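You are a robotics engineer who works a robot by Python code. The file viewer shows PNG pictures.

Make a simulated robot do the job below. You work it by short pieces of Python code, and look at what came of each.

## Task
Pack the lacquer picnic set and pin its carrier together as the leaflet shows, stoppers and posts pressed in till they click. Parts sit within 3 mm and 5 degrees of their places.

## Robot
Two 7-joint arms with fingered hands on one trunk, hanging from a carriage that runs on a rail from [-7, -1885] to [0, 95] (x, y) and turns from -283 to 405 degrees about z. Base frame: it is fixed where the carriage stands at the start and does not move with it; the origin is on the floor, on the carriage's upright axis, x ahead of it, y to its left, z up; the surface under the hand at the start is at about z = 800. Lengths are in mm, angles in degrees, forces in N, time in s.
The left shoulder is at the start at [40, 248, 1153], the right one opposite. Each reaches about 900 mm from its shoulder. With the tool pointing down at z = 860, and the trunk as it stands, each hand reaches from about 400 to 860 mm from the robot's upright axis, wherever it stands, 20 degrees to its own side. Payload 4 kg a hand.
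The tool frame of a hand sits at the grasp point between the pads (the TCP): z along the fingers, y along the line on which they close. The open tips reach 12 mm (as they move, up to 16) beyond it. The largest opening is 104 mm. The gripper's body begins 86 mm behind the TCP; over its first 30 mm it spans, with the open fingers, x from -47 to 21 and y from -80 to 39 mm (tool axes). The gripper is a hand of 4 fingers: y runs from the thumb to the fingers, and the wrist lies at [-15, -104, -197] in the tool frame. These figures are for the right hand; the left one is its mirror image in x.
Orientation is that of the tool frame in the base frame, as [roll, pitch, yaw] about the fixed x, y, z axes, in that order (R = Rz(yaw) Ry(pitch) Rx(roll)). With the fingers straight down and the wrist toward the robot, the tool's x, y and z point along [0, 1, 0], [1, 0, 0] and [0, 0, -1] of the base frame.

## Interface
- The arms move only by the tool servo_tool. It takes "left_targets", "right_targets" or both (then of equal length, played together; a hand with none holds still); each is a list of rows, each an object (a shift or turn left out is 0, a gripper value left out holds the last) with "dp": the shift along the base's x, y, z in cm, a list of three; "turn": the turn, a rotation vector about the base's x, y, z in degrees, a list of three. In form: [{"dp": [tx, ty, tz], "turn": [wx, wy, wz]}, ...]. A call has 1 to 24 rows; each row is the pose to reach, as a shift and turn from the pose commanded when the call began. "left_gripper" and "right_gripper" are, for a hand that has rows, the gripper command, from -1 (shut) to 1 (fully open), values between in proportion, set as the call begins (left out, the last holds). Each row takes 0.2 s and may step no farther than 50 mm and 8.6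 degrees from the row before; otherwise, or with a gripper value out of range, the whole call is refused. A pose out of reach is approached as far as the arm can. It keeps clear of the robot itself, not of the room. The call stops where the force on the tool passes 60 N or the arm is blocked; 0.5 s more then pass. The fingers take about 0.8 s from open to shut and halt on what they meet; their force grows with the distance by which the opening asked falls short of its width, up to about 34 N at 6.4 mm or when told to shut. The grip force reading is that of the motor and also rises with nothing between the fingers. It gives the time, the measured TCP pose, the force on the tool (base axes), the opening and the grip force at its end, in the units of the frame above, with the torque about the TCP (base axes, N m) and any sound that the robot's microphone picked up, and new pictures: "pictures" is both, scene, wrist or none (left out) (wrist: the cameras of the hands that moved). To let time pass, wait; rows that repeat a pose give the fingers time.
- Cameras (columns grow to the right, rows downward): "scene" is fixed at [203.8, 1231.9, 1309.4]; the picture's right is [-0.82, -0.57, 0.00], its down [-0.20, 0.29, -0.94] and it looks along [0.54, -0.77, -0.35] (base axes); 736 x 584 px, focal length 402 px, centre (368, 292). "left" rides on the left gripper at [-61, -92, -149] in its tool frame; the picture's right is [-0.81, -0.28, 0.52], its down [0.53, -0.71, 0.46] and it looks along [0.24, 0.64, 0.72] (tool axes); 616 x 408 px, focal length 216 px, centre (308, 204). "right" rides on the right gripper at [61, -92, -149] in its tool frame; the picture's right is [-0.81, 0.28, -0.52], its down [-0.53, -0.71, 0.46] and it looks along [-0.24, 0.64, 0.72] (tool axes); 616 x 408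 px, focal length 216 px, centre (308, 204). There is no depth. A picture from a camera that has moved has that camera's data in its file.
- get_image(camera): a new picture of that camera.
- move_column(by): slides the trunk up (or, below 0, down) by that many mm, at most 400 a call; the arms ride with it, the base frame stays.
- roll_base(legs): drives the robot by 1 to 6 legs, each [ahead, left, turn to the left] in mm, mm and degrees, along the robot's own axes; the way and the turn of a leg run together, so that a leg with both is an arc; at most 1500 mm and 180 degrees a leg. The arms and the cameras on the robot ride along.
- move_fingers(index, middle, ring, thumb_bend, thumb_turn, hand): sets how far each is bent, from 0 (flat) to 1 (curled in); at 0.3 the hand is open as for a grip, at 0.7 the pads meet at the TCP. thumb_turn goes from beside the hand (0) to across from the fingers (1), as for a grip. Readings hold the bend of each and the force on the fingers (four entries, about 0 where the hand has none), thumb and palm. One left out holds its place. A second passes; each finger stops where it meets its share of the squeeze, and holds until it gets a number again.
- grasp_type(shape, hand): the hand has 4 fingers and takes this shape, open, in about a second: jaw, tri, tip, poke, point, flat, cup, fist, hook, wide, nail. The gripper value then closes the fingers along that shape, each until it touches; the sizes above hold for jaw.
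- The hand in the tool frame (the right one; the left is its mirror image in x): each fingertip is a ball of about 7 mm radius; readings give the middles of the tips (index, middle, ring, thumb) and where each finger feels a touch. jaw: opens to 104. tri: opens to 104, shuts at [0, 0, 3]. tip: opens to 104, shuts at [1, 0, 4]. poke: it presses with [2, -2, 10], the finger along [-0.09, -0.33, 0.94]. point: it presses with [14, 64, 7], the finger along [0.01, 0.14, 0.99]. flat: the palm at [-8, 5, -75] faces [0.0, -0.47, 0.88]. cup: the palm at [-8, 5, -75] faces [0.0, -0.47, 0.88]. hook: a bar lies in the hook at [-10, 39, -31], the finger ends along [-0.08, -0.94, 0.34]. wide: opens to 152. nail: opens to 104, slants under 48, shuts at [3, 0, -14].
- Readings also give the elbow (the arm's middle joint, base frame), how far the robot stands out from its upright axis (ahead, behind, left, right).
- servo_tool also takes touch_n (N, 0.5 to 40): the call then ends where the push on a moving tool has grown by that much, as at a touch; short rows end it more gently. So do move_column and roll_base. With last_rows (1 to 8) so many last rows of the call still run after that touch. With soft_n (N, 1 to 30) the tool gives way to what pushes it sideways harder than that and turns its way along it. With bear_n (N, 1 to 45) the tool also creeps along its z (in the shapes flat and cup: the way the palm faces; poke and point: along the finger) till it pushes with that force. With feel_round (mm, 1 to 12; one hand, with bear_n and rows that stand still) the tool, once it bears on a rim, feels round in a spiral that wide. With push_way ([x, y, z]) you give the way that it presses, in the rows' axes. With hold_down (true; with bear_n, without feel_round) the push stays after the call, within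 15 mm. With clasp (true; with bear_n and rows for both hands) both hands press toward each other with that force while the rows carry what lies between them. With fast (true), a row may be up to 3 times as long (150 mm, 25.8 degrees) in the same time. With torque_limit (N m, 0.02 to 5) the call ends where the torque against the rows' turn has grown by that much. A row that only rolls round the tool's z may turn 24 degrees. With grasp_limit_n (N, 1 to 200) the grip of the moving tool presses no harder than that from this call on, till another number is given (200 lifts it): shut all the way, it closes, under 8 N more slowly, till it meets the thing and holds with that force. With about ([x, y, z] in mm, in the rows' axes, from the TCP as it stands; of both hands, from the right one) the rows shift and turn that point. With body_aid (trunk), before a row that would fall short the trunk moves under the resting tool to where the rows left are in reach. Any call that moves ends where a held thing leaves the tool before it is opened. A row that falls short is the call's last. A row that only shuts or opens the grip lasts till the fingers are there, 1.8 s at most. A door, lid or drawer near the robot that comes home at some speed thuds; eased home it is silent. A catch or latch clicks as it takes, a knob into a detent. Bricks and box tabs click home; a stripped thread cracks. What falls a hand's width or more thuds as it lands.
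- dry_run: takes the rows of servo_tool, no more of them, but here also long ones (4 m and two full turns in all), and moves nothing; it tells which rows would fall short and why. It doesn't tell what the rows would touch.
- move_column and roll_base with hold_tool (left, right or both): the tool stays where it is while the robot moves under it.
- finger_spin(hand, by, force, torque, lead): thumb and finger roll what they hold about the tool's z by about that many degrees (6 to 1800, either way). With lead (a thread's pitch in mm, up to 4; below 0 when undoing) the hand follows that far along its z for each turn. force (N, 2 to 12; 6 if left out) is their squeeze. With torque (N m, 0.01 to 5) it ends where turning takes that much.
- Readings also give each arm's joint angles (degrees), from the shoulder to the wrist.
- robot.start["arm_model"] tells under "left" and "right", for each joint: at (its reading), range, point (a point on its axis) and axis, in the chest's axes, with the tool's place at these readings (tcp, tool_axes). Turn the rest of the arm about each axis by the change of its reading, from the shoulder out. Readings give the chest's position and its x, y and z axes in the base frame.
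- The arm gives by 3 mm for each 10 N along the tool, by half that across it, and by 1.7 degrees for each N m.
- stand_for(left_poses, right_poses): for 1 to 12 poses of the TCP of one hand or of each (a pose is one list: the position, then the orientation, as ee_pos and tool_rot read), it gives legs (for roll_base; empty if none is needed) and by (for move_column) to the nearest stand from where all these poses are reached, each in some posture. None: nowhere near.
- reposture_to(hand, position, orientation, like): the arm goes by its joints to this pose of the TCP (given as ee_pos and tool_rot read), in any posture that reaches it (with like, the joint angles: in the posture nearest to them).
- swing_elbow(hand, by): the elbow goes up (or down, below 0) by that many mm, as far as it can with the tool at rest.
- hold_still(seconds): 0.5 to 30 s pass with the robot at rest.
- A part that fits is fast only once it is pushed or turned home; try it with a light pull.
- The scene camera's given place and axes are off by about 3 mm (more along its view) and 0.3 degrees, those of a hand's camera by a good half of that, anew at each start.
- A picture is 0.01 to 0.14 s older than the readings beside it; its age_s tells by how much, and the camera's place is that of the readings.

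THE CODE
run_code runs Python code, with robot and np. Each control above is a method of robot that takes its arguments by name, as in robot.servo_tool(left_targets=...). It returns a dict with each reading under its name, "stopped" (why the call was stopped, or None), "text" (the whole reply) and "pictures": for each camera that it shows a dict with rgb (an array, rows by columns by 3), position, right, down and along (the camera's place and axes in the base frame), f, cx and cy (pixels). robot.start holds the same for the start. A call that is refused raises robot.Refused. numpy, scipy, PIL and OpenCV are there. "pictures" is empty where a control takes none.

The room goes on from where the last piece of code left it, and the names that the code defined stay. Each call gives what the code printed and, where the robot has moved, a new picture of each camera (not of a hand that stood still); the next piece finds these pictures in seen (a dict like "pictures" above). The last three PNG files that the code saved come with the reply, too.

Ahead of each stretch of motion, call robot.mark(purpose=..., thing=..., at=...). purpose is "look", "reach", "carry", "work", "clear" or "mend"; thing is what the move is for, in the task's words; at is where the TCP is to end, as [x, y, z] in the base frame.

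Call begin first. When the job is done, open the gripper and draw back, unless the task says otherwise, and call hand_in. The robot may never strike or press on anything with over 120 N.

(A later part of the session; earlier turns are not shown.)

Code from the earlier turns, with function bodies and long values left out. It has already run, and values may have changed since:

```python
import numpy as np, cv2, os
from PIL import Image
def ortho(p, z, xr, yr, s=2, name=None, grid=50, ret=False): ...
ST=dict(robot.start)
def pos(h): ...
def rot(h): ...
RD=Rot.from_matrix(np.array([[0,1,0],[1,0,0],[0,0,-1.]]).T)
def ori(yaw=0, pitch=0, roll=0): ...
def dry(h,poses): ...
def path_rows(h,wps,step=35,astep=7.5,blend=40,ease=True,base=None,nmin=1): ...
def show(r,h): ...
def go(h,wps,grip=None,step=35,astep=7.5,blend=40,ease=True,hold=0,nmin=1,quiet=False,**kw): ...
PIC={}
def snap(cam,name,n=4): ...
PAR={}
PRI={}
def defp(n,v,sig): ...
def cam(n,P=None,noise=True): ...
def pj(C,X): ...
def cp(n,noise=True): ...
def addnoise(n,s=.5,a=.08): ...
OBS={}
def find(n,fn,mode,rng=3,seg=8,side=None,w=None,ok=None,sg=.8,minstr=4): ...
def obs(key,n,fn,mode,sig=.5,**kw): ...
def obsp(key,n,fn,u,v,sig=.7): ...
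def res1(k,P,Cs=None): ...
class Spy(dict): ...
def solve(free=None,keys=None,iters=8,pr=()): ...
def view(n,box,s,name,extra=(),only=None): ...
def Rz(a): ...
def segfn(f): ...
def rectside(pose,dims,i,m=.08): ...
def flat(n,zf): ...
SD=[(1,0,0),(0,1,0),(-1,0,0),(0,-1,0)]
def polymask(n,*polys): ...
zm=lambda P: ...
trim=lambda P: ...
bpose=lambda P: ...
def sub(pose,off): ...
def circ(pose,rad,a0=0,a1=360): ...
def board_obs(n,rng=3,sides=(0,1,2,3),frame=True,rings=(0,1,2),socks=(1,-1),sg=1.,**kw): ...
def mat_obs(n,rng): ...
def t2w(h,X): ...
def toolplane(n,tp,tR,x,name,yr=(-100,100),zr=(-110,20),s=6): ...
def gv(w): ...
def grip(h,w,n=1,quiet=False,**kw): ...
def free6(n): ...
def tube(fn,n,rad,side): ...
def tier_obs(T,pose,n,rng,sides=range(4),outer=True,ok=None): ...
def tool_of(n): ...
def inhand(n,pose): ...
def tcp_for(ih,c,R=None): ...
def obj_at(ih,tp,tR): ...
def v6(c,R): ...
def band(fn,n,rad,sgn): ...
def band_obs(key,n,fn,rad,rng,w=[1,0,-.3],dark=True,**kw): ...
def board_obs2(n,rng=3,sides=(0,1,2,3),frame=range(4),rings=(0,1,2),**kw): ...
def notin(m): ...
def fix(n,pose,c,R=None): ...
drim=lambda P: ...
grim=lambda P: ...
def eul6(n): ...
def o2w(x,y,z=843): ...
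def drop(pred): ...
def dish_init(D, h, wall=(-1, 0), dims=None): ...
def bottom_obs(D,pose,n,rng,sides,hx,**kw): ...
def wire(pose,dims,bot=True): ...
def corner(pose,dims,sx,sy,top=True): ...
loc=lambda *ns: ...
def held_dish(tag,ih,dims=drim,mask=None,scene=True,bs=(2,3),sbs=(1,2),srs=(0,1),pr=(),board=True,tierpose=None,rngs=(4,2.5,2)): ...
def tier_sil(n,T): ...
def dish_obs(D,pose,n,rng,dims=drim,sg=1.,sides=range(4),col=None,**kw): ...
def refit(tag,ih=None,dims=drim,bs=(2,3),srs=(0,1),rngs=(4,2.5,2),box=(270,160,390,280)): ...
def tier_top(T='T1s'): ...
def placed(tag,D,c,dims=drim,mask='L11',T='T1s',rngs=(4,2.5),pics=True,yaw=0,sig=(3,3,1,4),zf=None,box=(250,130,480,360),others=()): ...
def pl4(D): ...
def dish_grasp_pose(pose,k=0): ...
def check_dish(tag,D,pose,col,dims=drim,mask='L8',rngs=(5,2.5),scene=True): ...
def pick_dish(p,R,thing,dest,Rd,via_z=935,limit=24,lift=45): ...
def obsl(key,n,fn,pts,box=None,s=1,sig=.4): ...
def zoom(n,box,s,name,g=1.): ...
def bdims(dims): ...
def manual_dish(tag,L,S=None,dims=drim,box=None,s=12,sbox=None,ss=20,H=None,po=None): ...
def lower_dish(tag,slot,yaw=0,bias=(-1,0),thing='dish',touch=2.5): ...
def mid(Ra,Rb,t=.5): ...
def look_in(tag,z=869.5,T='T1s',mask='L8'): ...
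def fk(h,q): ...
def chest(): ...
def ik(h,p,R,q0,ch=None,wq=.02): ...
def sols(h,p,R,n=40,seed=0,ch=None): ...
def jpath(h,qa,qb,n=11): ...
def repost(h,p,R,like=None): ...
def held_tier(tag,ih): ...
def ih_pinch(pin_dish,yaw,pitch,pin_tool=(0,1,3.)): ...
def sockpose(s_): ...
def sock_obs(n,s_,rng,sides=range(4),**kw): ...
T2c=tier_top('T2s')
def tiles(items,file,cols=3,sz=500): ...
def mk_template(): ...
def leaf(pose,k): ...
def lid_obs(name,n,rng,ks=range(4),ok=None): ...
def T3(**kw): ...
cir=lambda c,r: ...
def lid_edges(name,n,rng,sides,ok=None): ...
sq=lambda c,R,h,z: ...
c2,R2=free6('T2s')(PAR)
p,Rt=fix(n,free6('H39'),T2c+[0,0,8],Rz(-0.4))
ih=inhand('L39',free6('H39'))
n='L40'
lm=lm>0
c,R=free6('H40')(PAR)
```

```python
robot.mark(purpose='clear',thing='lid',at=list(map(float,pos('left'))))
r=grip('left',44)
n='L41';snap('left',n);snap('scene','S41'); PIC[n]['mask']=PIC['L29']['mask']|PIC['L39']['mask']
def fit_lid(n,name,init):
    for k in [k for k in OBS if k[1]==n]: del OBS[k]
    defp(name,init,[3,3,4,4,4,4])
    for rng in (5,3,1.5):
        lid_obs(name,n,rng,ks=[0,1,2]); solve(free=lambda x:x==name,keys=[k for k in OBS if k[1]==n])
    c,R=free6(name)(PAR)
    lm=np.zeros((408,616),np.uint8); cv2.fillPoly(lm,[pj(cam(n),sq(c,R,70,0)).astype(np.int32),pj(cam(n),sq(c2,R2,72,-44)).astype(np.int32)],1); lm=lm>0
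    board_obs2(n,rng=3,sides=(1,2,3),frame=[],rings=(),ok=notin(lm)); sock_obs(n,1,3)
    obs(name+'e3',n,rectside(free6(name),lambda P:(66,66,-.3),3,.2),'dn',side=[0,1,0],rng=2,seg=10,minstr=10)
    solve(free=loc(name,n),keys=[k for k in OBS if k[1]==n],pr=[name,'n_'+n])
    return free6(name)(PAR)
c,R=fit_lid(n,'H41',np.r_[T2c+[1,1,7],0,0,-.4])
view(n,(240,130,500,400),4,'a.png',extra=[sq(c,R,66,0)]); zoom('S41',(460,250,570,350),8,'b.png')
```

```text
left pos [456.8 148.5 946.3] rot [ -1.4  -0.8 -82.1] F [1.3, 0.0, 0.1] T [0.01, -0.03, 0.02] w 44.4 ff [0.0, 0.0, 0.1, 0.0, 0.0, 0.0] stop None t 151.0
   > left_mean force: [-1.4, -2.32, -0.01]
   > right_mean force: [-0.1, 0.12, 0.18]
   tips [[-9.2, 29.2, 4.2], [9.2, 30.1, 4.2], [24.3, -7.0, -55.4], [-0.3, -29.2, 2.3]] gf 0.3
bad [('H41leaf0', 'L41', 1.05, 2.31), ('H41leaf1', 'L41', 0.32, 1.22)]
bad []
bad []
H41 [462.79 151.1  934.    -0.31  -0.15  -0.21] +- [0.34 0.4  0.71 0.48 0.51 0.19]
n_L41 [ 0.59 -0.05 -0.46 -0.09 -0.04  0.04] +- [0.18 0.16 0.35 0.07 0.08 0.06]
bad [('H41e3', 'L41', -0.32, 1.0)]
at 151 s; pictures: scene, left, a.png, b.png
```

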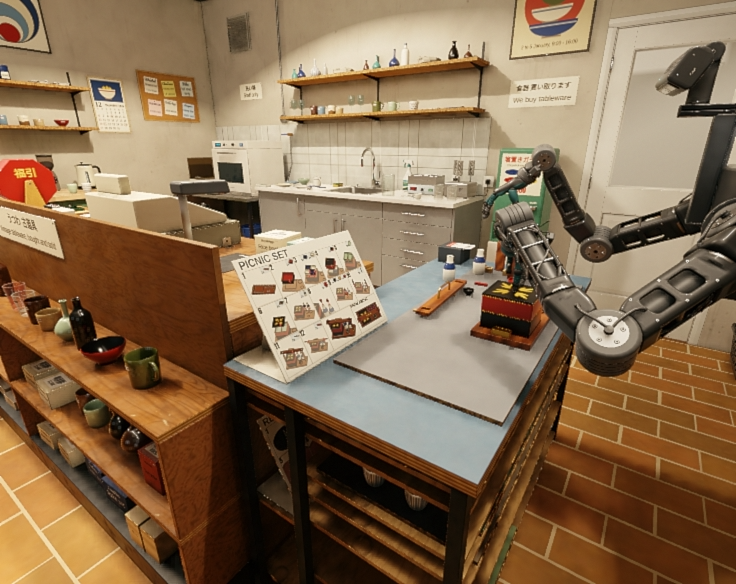

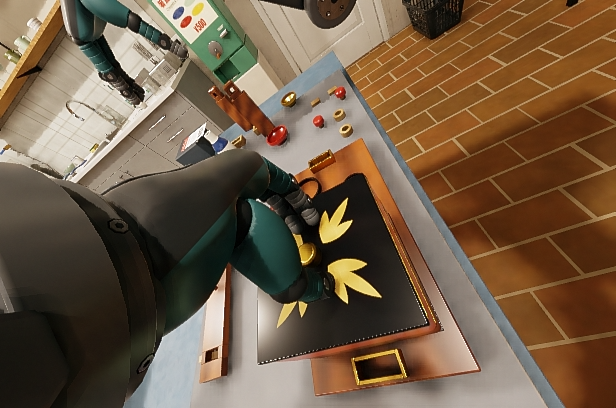

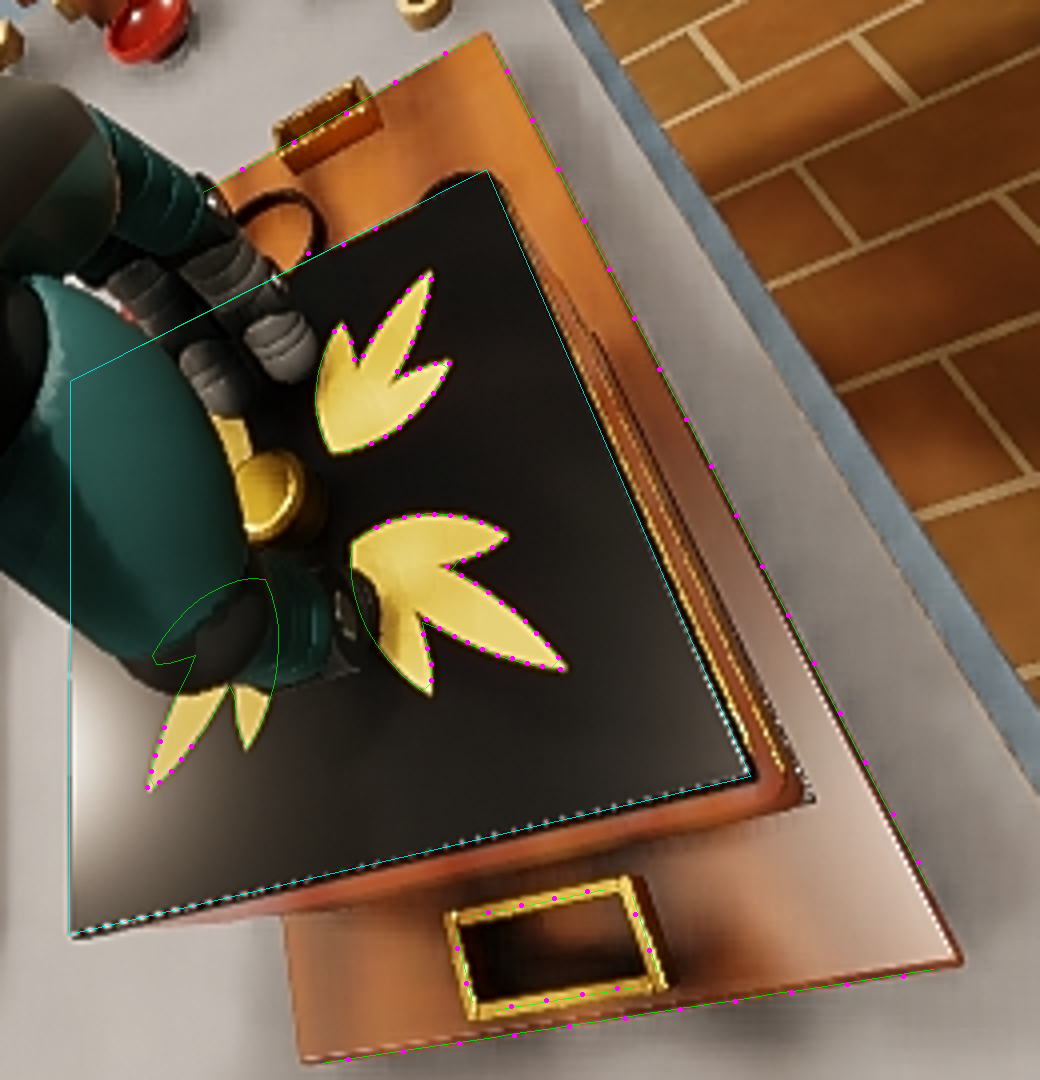

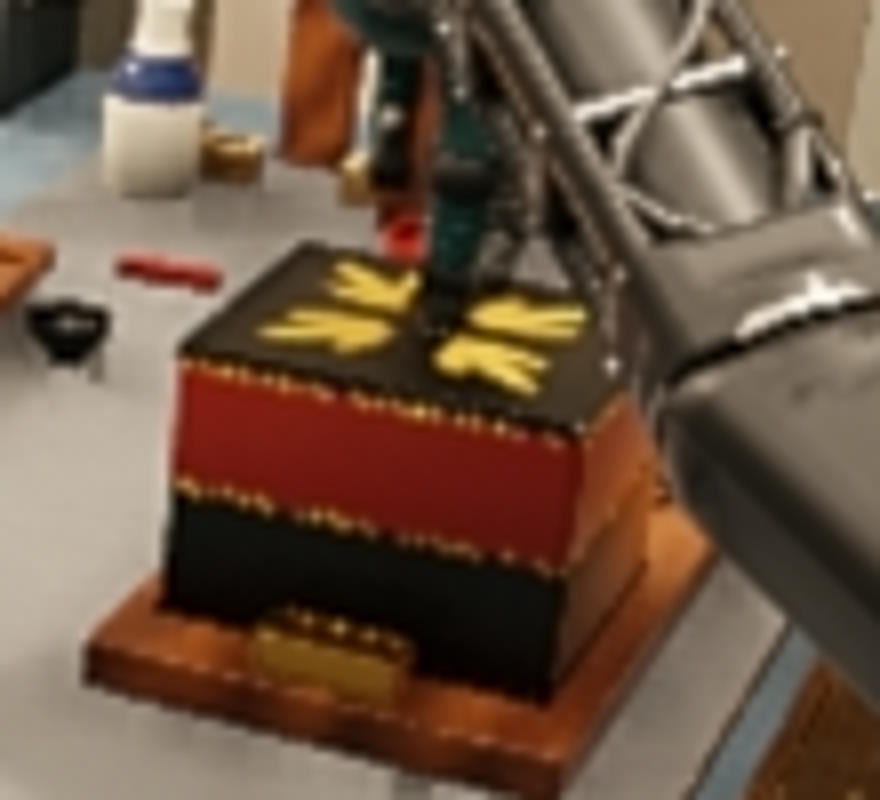

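```python
print(PAR['T1s'],tier_top('T1s'),tier_top('T2s'),PAR['B'],PAR['frame'])
ims=[ortho(cp(n),z,(375,415),(70,240),8,grid=5) for n,z in [('L36',926.3),('L41',926.3),('L36',882),('L41',882)]]
W=Image.new('RGB',(ims[0].width,ims[0].height*4))
for i,I in enumerate(ims): W.paste(I,(0,i*I.height))
W.save('a.png')
A=[PIC[k]['rgb'][280:345,470:555] for k in ('S36','S39','S41')]
Image.fromarray(np.hstack(A)).resize((85*3*7,65*7),Image.BICUBIC).save('b.png')
```

```text
[460.  148.6 833.4   0.   -0.1  -0. ] [459.9 148.6 881.8] [459.6 150.  926.3] [460.3  83.5  -0.  833.3] [65.5 64.6  1.8]
at 151 s; pictures: a.png, b.png
```

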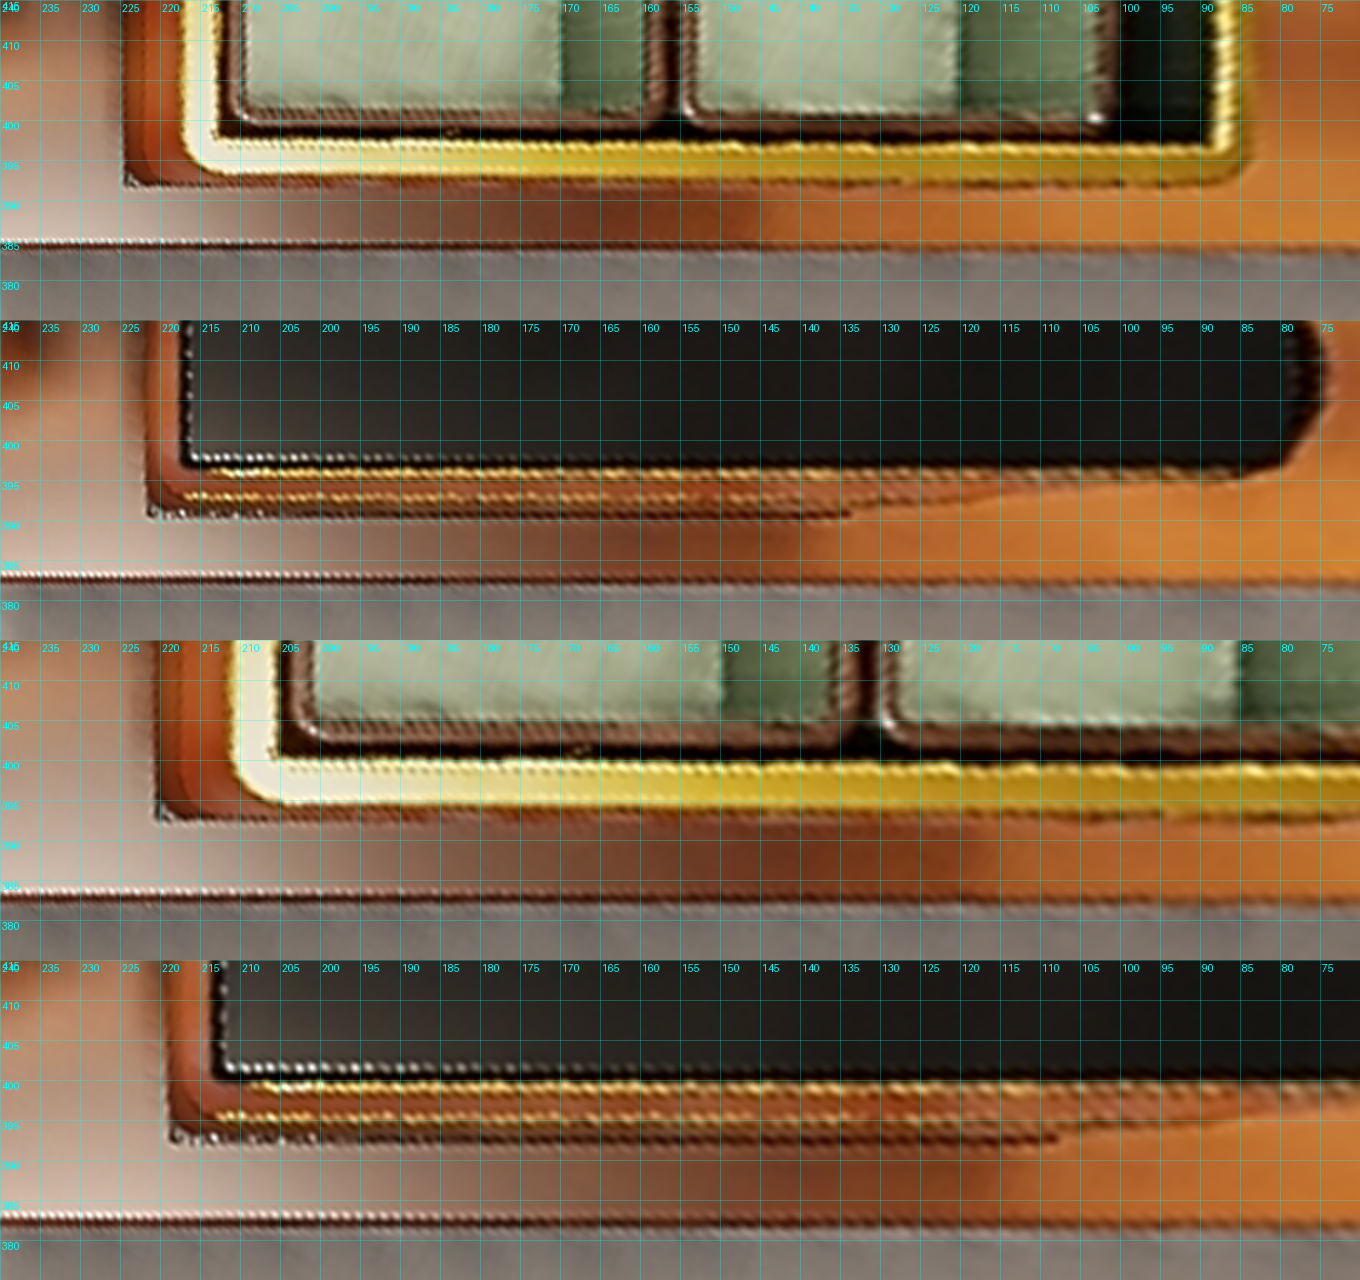

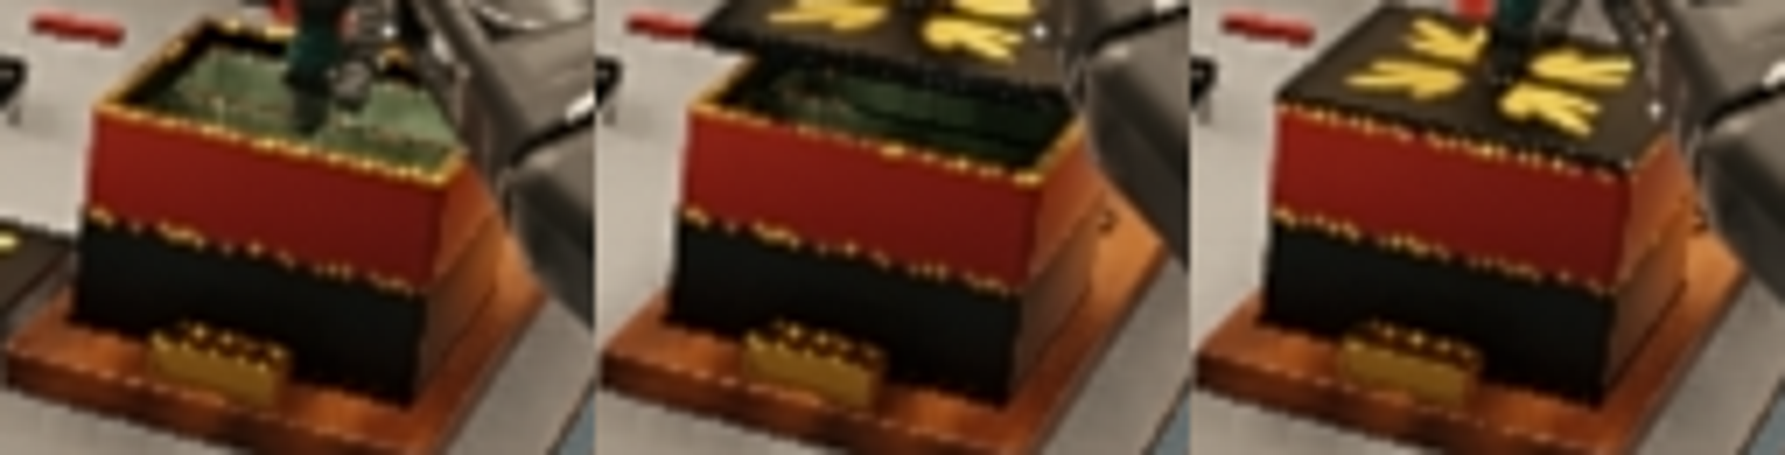

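```python
c41=PAR['H41'][:3]; Rl=ori(-82)
pg=c41-Rl.apply([-0.3,1.3,0])-PAR['n_L41'][:3]; pg[2]=c41[2]+12.8
tgt=np.array([460.3,149.2,c41[2]])
robot.mark(purpose='mend',thing='lid',at=list(map(float,pg+tgt-c41)))
r=go('left',[(pg,Rl)],grip=gv(30),step=4)
r=grip('left',10,grasp_limit_n=6)
r=go('left',[(pos('left')+(tgt-c41)*1.1,Rl)],step=2,touch_n=5)
n='L42';snap('left',n);snap('scene','S42'); PIC[n]['mask']=PIC['L39']['mask']
c,R=fit_lid(n,'H42',np.r_[tgt,0,0,-.4])
view(n,(240,130,500,400),4,'a.png',extra=[sq(c,R,66,0)])
```

```text
left pos [462.7 154.1 947.7] rot [ -0.1   0.1 -82. ] F [0.4, 1.1, 0.4] T [0.02, -0.01, -0.01] w 30.5 ff [0.0, 0.1, 0.0, 0.0, 0.1, 0.0] stop None t 152.1
left pos [462.8 153.9 946.8] rot [ -0.2  -0.  -82. ] F [-0.9, -1.7, 0.1] T [-0.05, 0.03, 0.01] w 16.1 ff [2.1, 1.1, 0.0, 0.0, 2.0, 0.1] stop None t 153.4
   > left_mean force: [0.07, -1.03, 0.09]
   > left_touch: [[-6.1, 10.1, 3.8], [5.3, 9.8, 3.8], -, [0.4, -8.8, 2.1]]
   > right_mean force: [0.16, -0.1, 0.01]
   tips [[-8.4, 15.5, 3.6], [9.5, 15.3, 3.6], [25.6, -7.3, -59.5], [0.1, -13.9, 2.0]] gf 4.5
left pos [460.4 153.4 948.5] rot [  0.6  -0.3 -81.9] F [-0.2, 1.1, 0.9] T [-0.03, 0.01, -0.02] w 15.8 ff [2.0, 1.3, 0.1, 0.0, 3.2, 0.0] stop None t 154.2
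   > left_touch: [[-6.3, 9.2, 3.5], [6.0, 8.4, 4.0], -, [0.2, -7.9, 1.3]]
bad []
bad []
bad []
H42 [461.26 151.04 934.05  -0.12  -0.06  -0.18] +- [0.29 0.32 0.61 0.36 0.42 0.17]
n_L42 [ 0.89 -0.26 -0.37 -0.1  -0.06  0.04] +- [0.19 0.16 0.35 0.07 0.08 0.06]
bad []
at 154 s; pictures: scene, left, a.png
```

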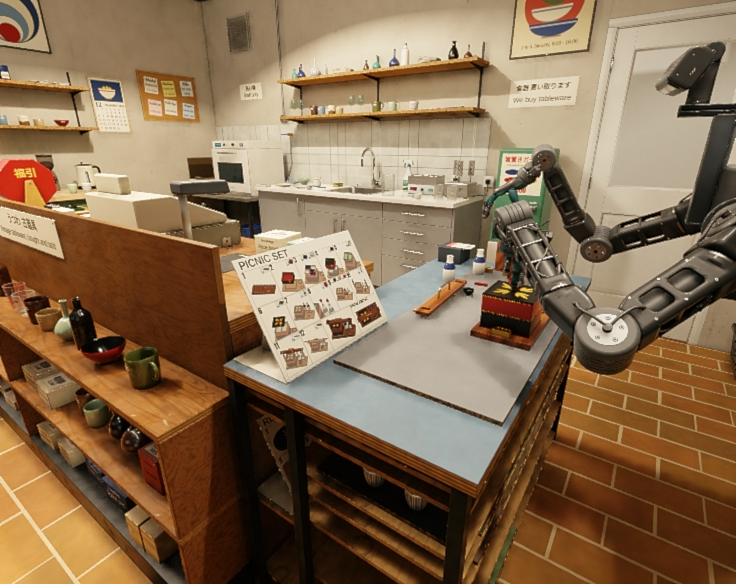

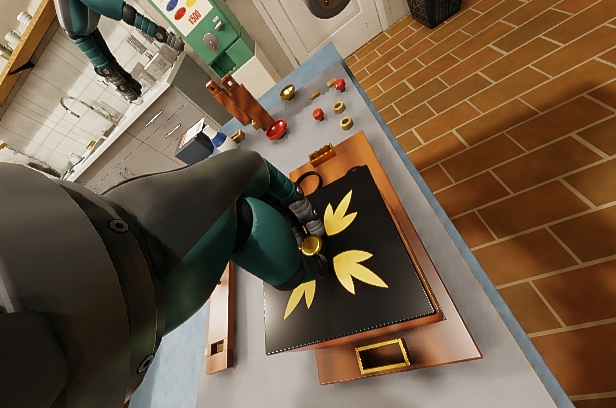

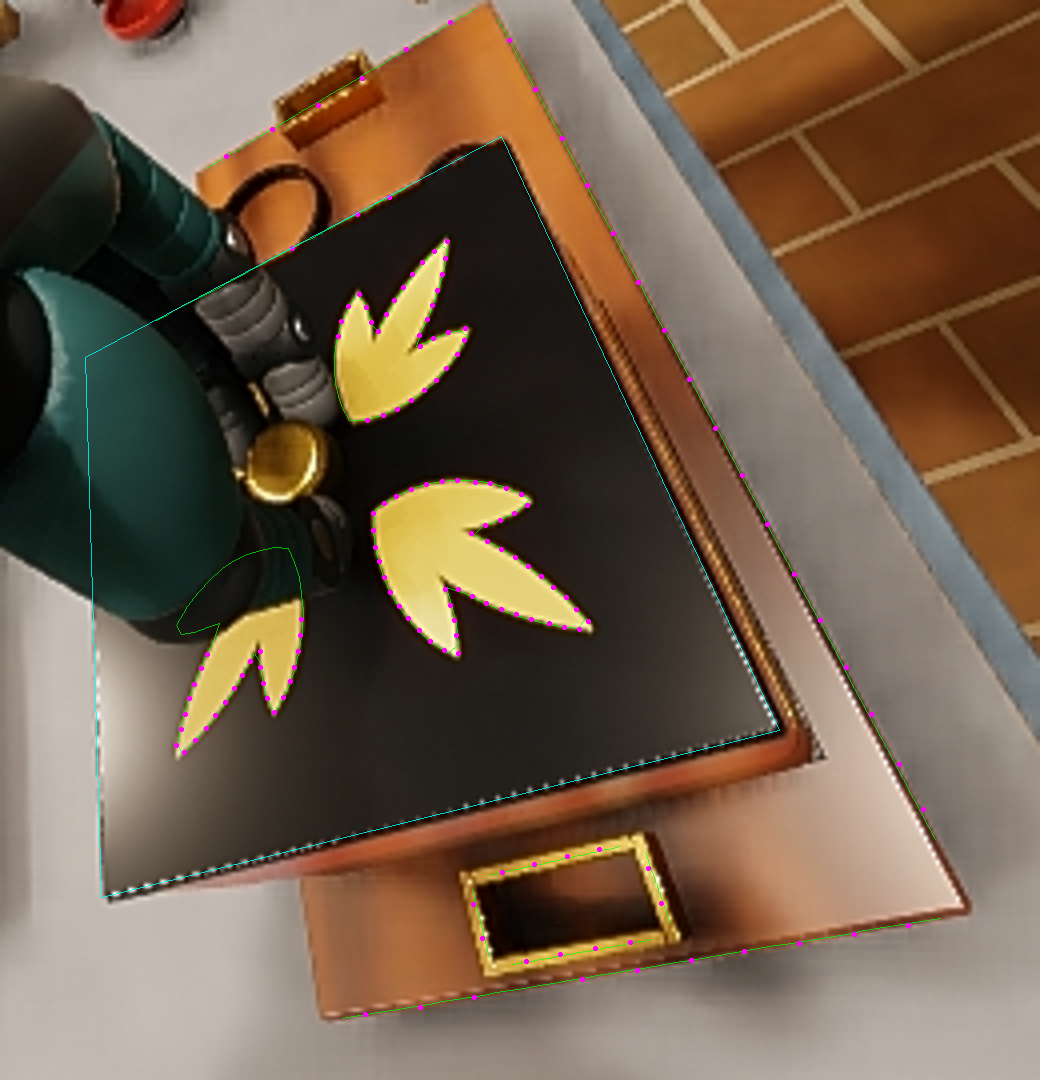

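```python
print(PAR['c_left'],PAR['c_right'],PRI['c_right'])
def relcam(n):
    o,A,f,k,cx,cy=cam(n,noise=False); tp,tR=PIC[n]['tp'],PIC[n]['tR']
    return tR.inv().apply(o-tp),tR.inv().apply(A),f,k,cx,cy
def vcam(n,p,R):
    o,A,f,k,cx,cy=relcam(n); return (np.array(p)+R.apply(o),R.apply(A),f,k,cx,cy)
def hitbox(o,X,lo,hi):
    d=X-o; t0=(np.array(lo)-o)/d; t1=(np.array(hi)-o)/d; a=np.minimum(t0,t1).max(); b=np.maximum(t0,t1).min(); return a<b and a<1 and b>0
KEY={'ringL':(502,41,842),'ringR':(502,-21,842),'cupring':(420,10,836),'sockR':(460,-66,848),'flL':(502,41,940),'flR':(502,-21,940),'postR':(460,-66,1010),'sockL':(460,233,848),'postL':(460,233,1010),'fl1':(808,-201,850),'fl2':(730,-330,860),'stop':(445,-200,830)}
def vis(p,R,n='L42'):
    C=vcam(n,p,R); out={}
    for k,X in KEY.items():
        X=np.array(X,float); uv=pj(C,X[None])[0]; dep=(X-C[0])@C[1][2]
        s='out' if not(0<uv[0]<616 and 0<uv[1]<408 and dep>0) else 'hand' if PIC[n]['mask'][int(uv[1]),int(uv[0])] else 'tier' if hitbox(C[0],X,(393,83,833),(528,217,934)) else f'{uv[0]:.0f},{uv[1]:.0f}'
        out[k]=s
    return np.round(C[0]),out
for p,y in [((680,170,950),-100),((700,150,930),-120),((680,120,930),-110),((660,200,980),-90),((720,180,930),-110)]:
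    print(p,y,vis(p,ori(y)),dry('left',[(np.array(p,float),ori(y))]).split('\n')[0])
```

```text
[-0.5 -1.9  0.9  0.  -0.2 -0.   0.   0. ] [-2.5  1.5  2.5  0.1 -0.2 -0.   0.   0. ] (array([0., 0., 0., 0., 0., 0., 0., 0.]), array([1.7, 1.7, 2.5, 0.2, 0.2, 0.2, 0. , 0. ]))
(680, 170, 950) -100 (array([ 635.,  268., 1099.]), {'ringL': 'tier', 'ringR': '376,118', 'cupring': 'tier', 'sockR': '378,90', 'flL': '385,73', 'flR': '355,64', 'postR': 'out', 'sockL': '600,180', 'postL': 'out', 'fl1': 'hand', 'fl2': '237,133', 'stop': '348,77'}) every row is in reach
(700, 150, 930) -120 (array([ 692.,  258., 1079.]), {'ringL': '366,126', 'ringR': '337,122', 'cupring': 'tier', 'sockR': '330,100', 'flL': '340,69', 'flR': '308,72', 'postR': '278,5', 'sockL': '550,109', 'postL': 'out', 'fl1': 'hand', 'fl2': 'hand', 'stop': '297,100'}) left hand would fall short: row 1 (row 1: the arm is stretched; short by 38.0 mm and 6.0 degrees; no clear posture reaches the last pose from here; it does with the tool turned by [8.0, -29.0, 0.0] degrees about the base axes; with body_aid the robot looks for a place from which the rows are in reach)
(680, 120, 930) -110 (array([ 653.,  225., 1079.]), {'ringL': '400,136', 'ringR': '367,125', 'cupring': 'tier', 'sockR': '363,97', 'flL': '380,71', 'flR': '342,68', 'postR': 'out', 'sockL': 'out', 'postL': 'out', 'fl1': 'hand', 'fl2': 'hand', 'stop': '327,90'}) left hand would fall short: row 1 (row 1: the arm is stretched; short by 11.0 mm and 1.0 degrees; no clear posture reaches the last pose from here; it does with the tool turned by [13.0, -27.0, 0.0] degrees about the base axes; with body_aid the robot looks for a place from which the rows are in reach)
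(660, 200, 980) -90 (array([ 599.,  289., 1129.]), {'ringL': 'tier', 'ringR': '388,124', 'cupring': 'tier', 'sockR': '395,96', 'flL': '394,91', 'flR': '371,75', 'postR': 'out', 'sockL': '563,219', 'postL': 'out', 'fl1': 'hand', 'fl2': '261,118', 'stop': '372,75'}) every row is in reach
(720, 180, 930) -110 (array([ 693.,  285., 1079.]), {'ringL': '385,106', 'ringR': '358,100', 'cupring': 'tier', 'sockR': '355,77', 'flL': '364,44', 'flR': '334,45', 'postR': 'out', 'sockL': '575,104', 'postL': 'out', 'fl1': 'hand', 'fl2': '219,140', 'stop': '323,74'}) left hand would fall short: row 1 (row 1: the arm is stretched; short by 44.0 mm and 5.0 degrees; no clear posture reaches the last pose from here; with body_aid the robot looks for a place from which the rows are in reach)
at 154 s; pictures: scene
```

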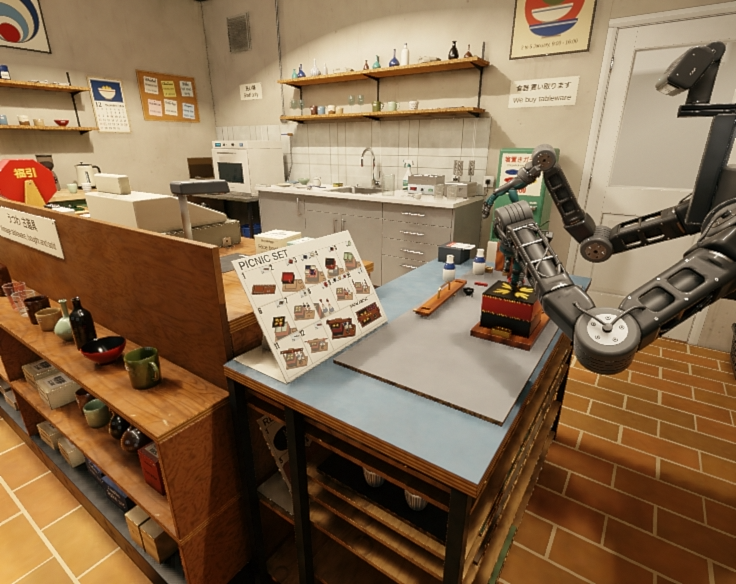

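```python
park=np.array([668,140,945.]); Rp=ori(-103)
print(vis(park,Rp),dry('left',[(pos('left')+[0,0,35],rot('left')),(park,Rp)]).split('\n')[0])
r=go('left',[(pos('left')+[-0.8,-2.6,-0.5],ori(-82))],step=2,touch_n=5)
robot.mark(purpose='clear',thing='lid',at=list(map(float,park)))
r=grip('left',36)
n='L43';snap('left',n); PIC[n]['mask']=PIC['L39']['mask']|PIC['L29']['mask']
c,R=fit_lid(n,'H43',np.r_[tgt,0,0,-.4])
```

```text
(array([ 629.,  241., 1094.]), {'ringL': '402,144', 'ringR': '373,129', 'cupring': 'tier', 'sockR': '374,100', 'flL': '384,85', 'flR': '350,75', 'postR': 'out', 'sockL': 'out', 'postL': 'out', 'fl1': 'hand', 'fl2': '229,146', 'stop': '341,87'}) every row is in reach
left pos [460.6 150.7 948.3] rot [  0.2   0.4 -81.8] F [1.4, 2.1, 0.6] T [0.0, 0.01, -0.02] w 15.4 ff [1.1, 0.9, 0.0, 0.1, 3.7, 0.1] stop None t 155.1
   > left_touch: [[-5.3, 9.2, 4.0], [6.2, 8.5, 4.2], -, [0.7, -9.5, 2.4]]
left pos [459.8 150.1 946.5] rot [  0.2   0.4 -81.9] F [-1.1, 1.2, 0.2] T [0.02, -0.02, 0.01] w 35.5 ff [0.1, 0.0, 0.0, 0.0, 0.0, 0.0] stop None t 156.4
   > left_mean force: [0.21, 0.74, -0.01]
   > right_mean force: [0.01, -0.11, 0.04]
   tips [[-8.9, 25.0, 4.4], [8.6, 24.9, 4.3], [24.9, -7.6, -56.1], [0.4, -26.3, 3.1]] gf 0.1
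bad []
bad []
bad []
H43 [460.97 149.3  933.47  -0.54  -0.36  -0.11] +- [0.31 0.35 0.65 0.44 0.55 0.19]
n_L43 [ 1.58 -0.24  0.2  -0.09 -0.09  0.02] +- [0.19 0.16 0.35 0.07 0.08 0.06]
bad [('H43e3', 'L43', -0.24, 0.88)]
at 156 s; pictures: scene, left
```

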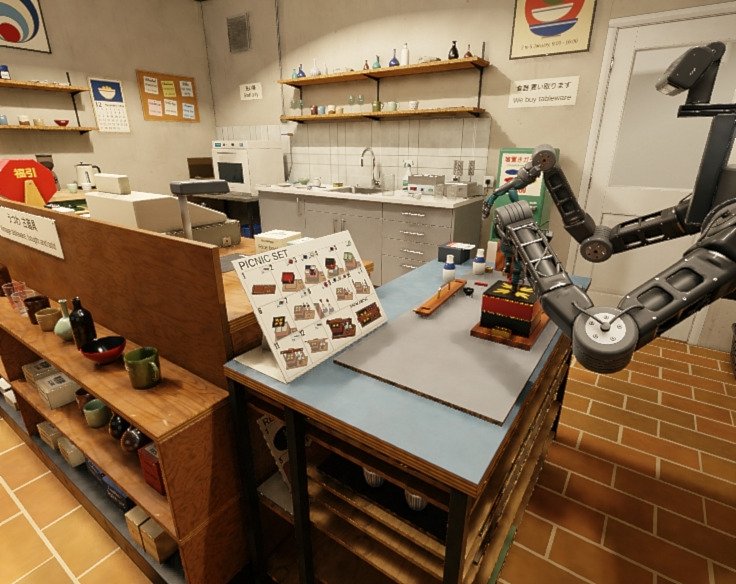

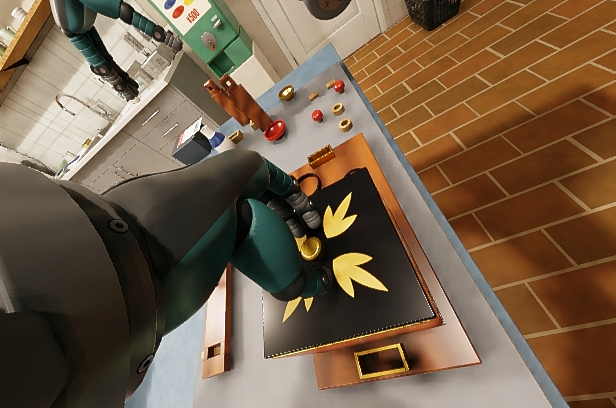

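```python
r=go('left',[(pos('left')+[0,0,36],rot('left')),((570,146,980),ori(-93)),(park,Rp)],step=30,blend=25)
snap('left','L44');snap('scene','S44');snap('right','R1'); PIC['L44']['mask']=PIC['L43']['mask']; PIC['R1']['mask']=PIC['R0']['mask']
print(ST['left_elbow'],ST['left_joint angles'],ST['chest'] if 'chest' in ST else '')
zoom('L44',(150,20,450,220),5,'a.png'); zoom('R1',(0,0,616,408),2.5,'b.png')
```

```text
left pos [668.5 139.7 946. ] rot [  -0.4    0.1 -102.9] F [-0.9, 0.3, -0.4] T [0.01, 0.01, 0.01] w 36.4 ff [0.1, 0.1, 0.0, 0.0, 0.1, 0.1] stop None t 159.1
[361.7, 282.2, 1102.4] [77.1, 10.1, -41.6, 31.1, 81.3, -99.4, -85.2]
at 159 s; pictures: scene, left, a.png, b.png
```

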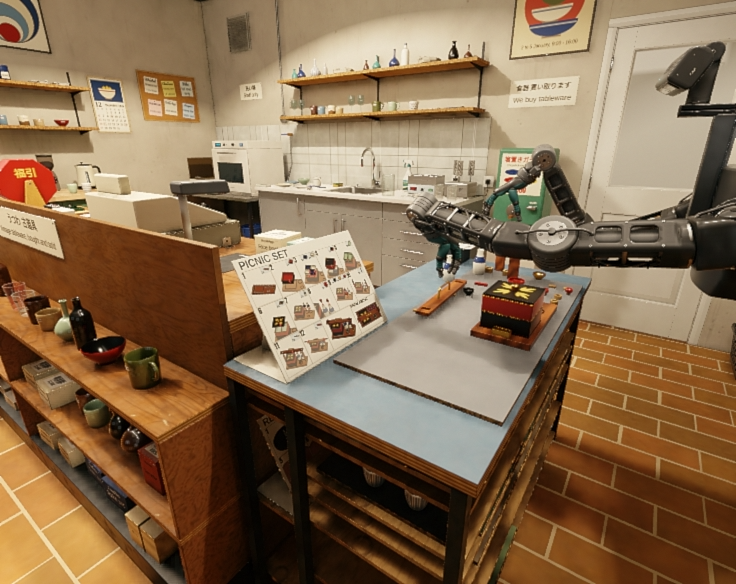

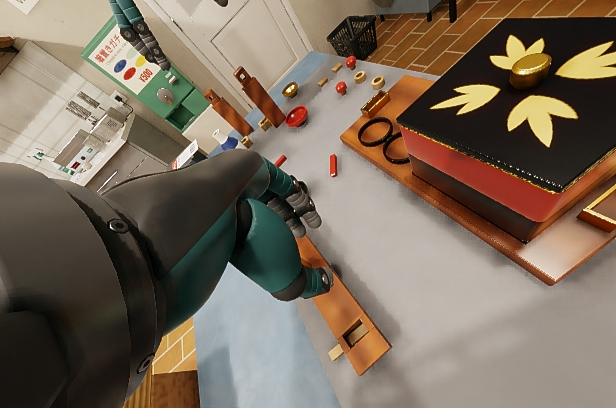

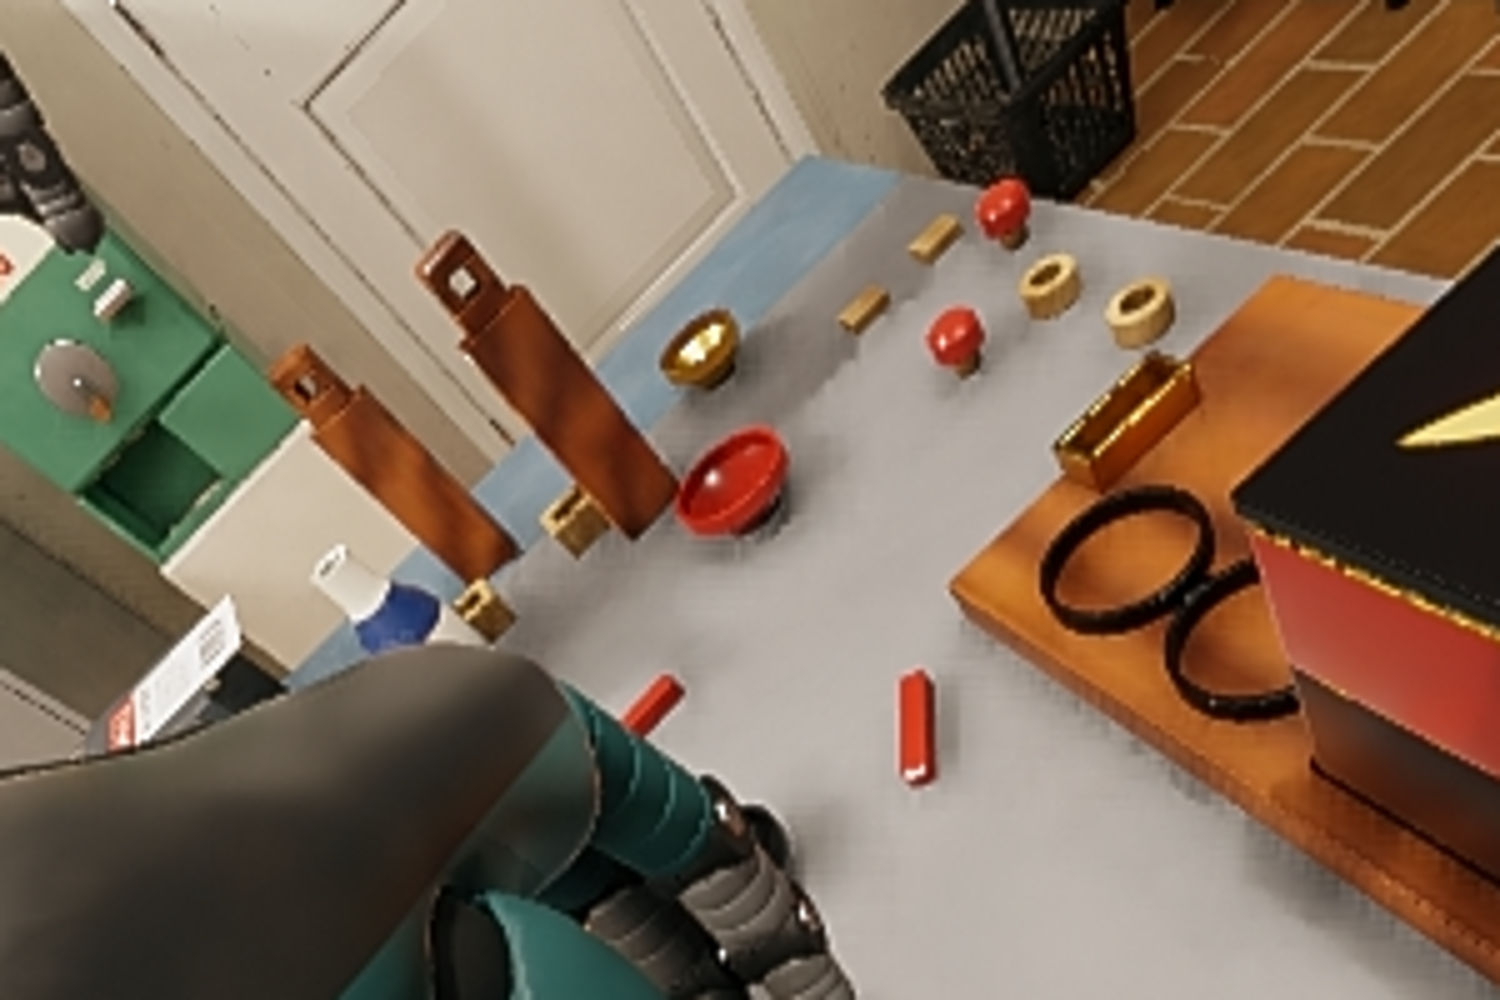

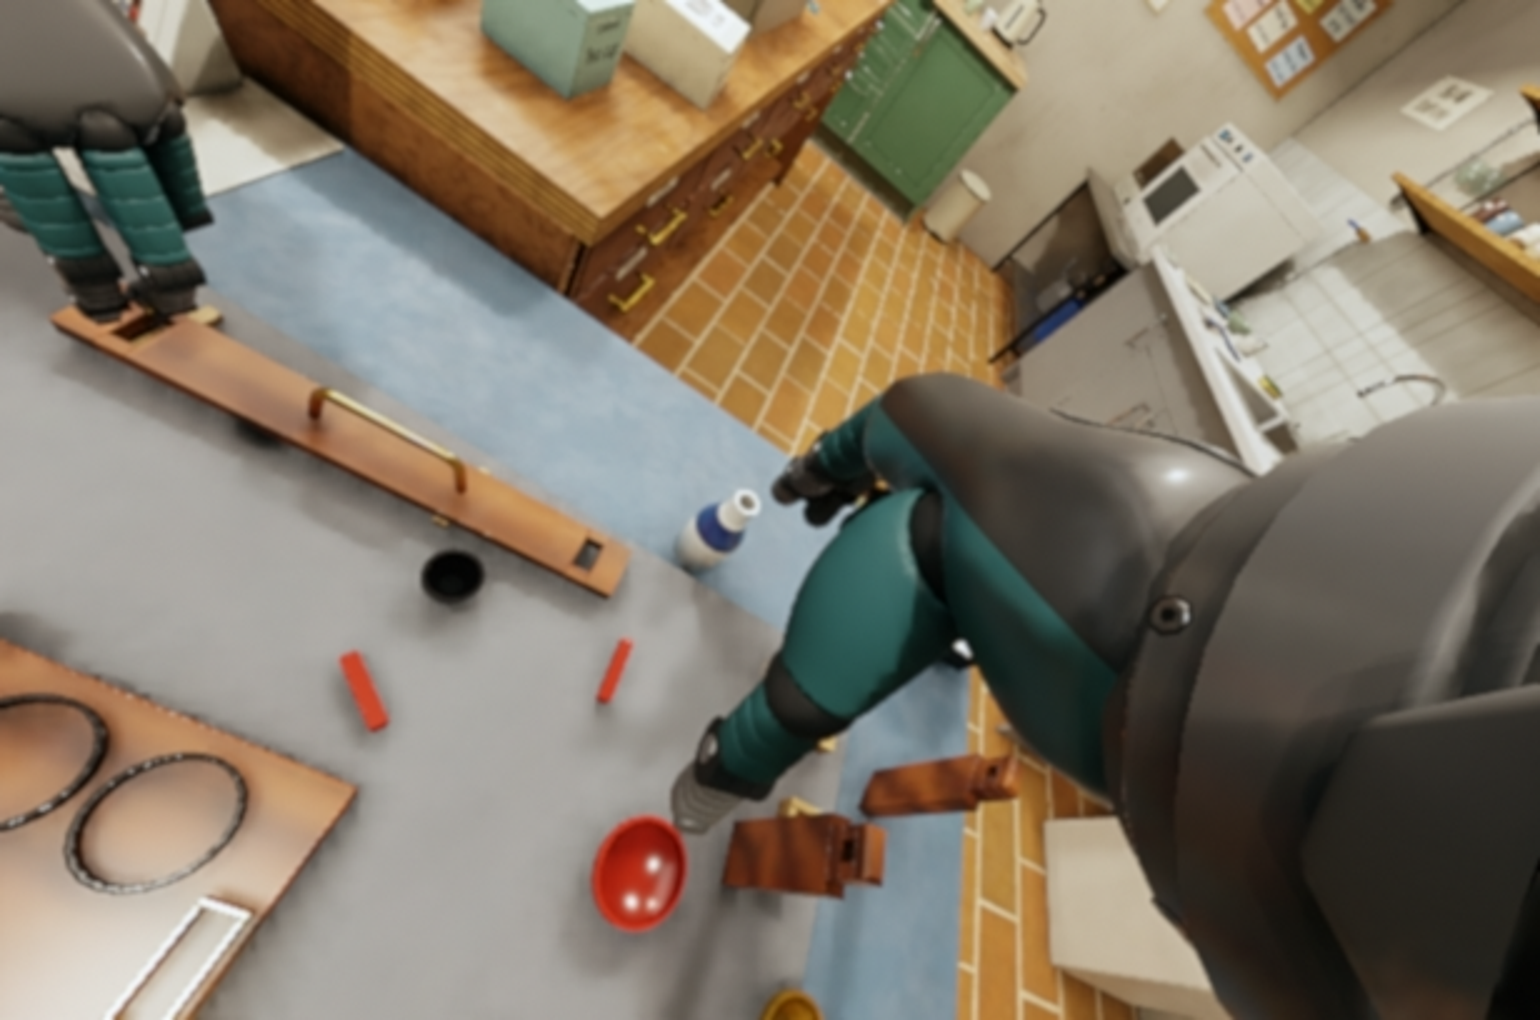

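```python
tiles([(n,(808,-201,850),70) for n in ['L37','L38','R1','S39']]+[(n,(730,-330,860),70) for n in ['L37','L38','L44','S39']],'a.png',cols=4,sz=480)
```

```text
L37 [191, 91, 254, 154] 7.619047619047619
L38 [177, 80, 243, 146] 7.2727272727272725
R1 [259, 178, 322, 241] 7.619047619047619
S39 [431, 251, 466, 286] 13.714285714285714
L37 [218, 42, 276, 100] 8.275862068965518
L38 [207, 31, 267, 91] 8.0
L44 [204, 120, 256, 172] 9.23076923076923
S39 [462, 245, 496, 279] 14.117647058823529
at 159 s; pictures: a.png
```

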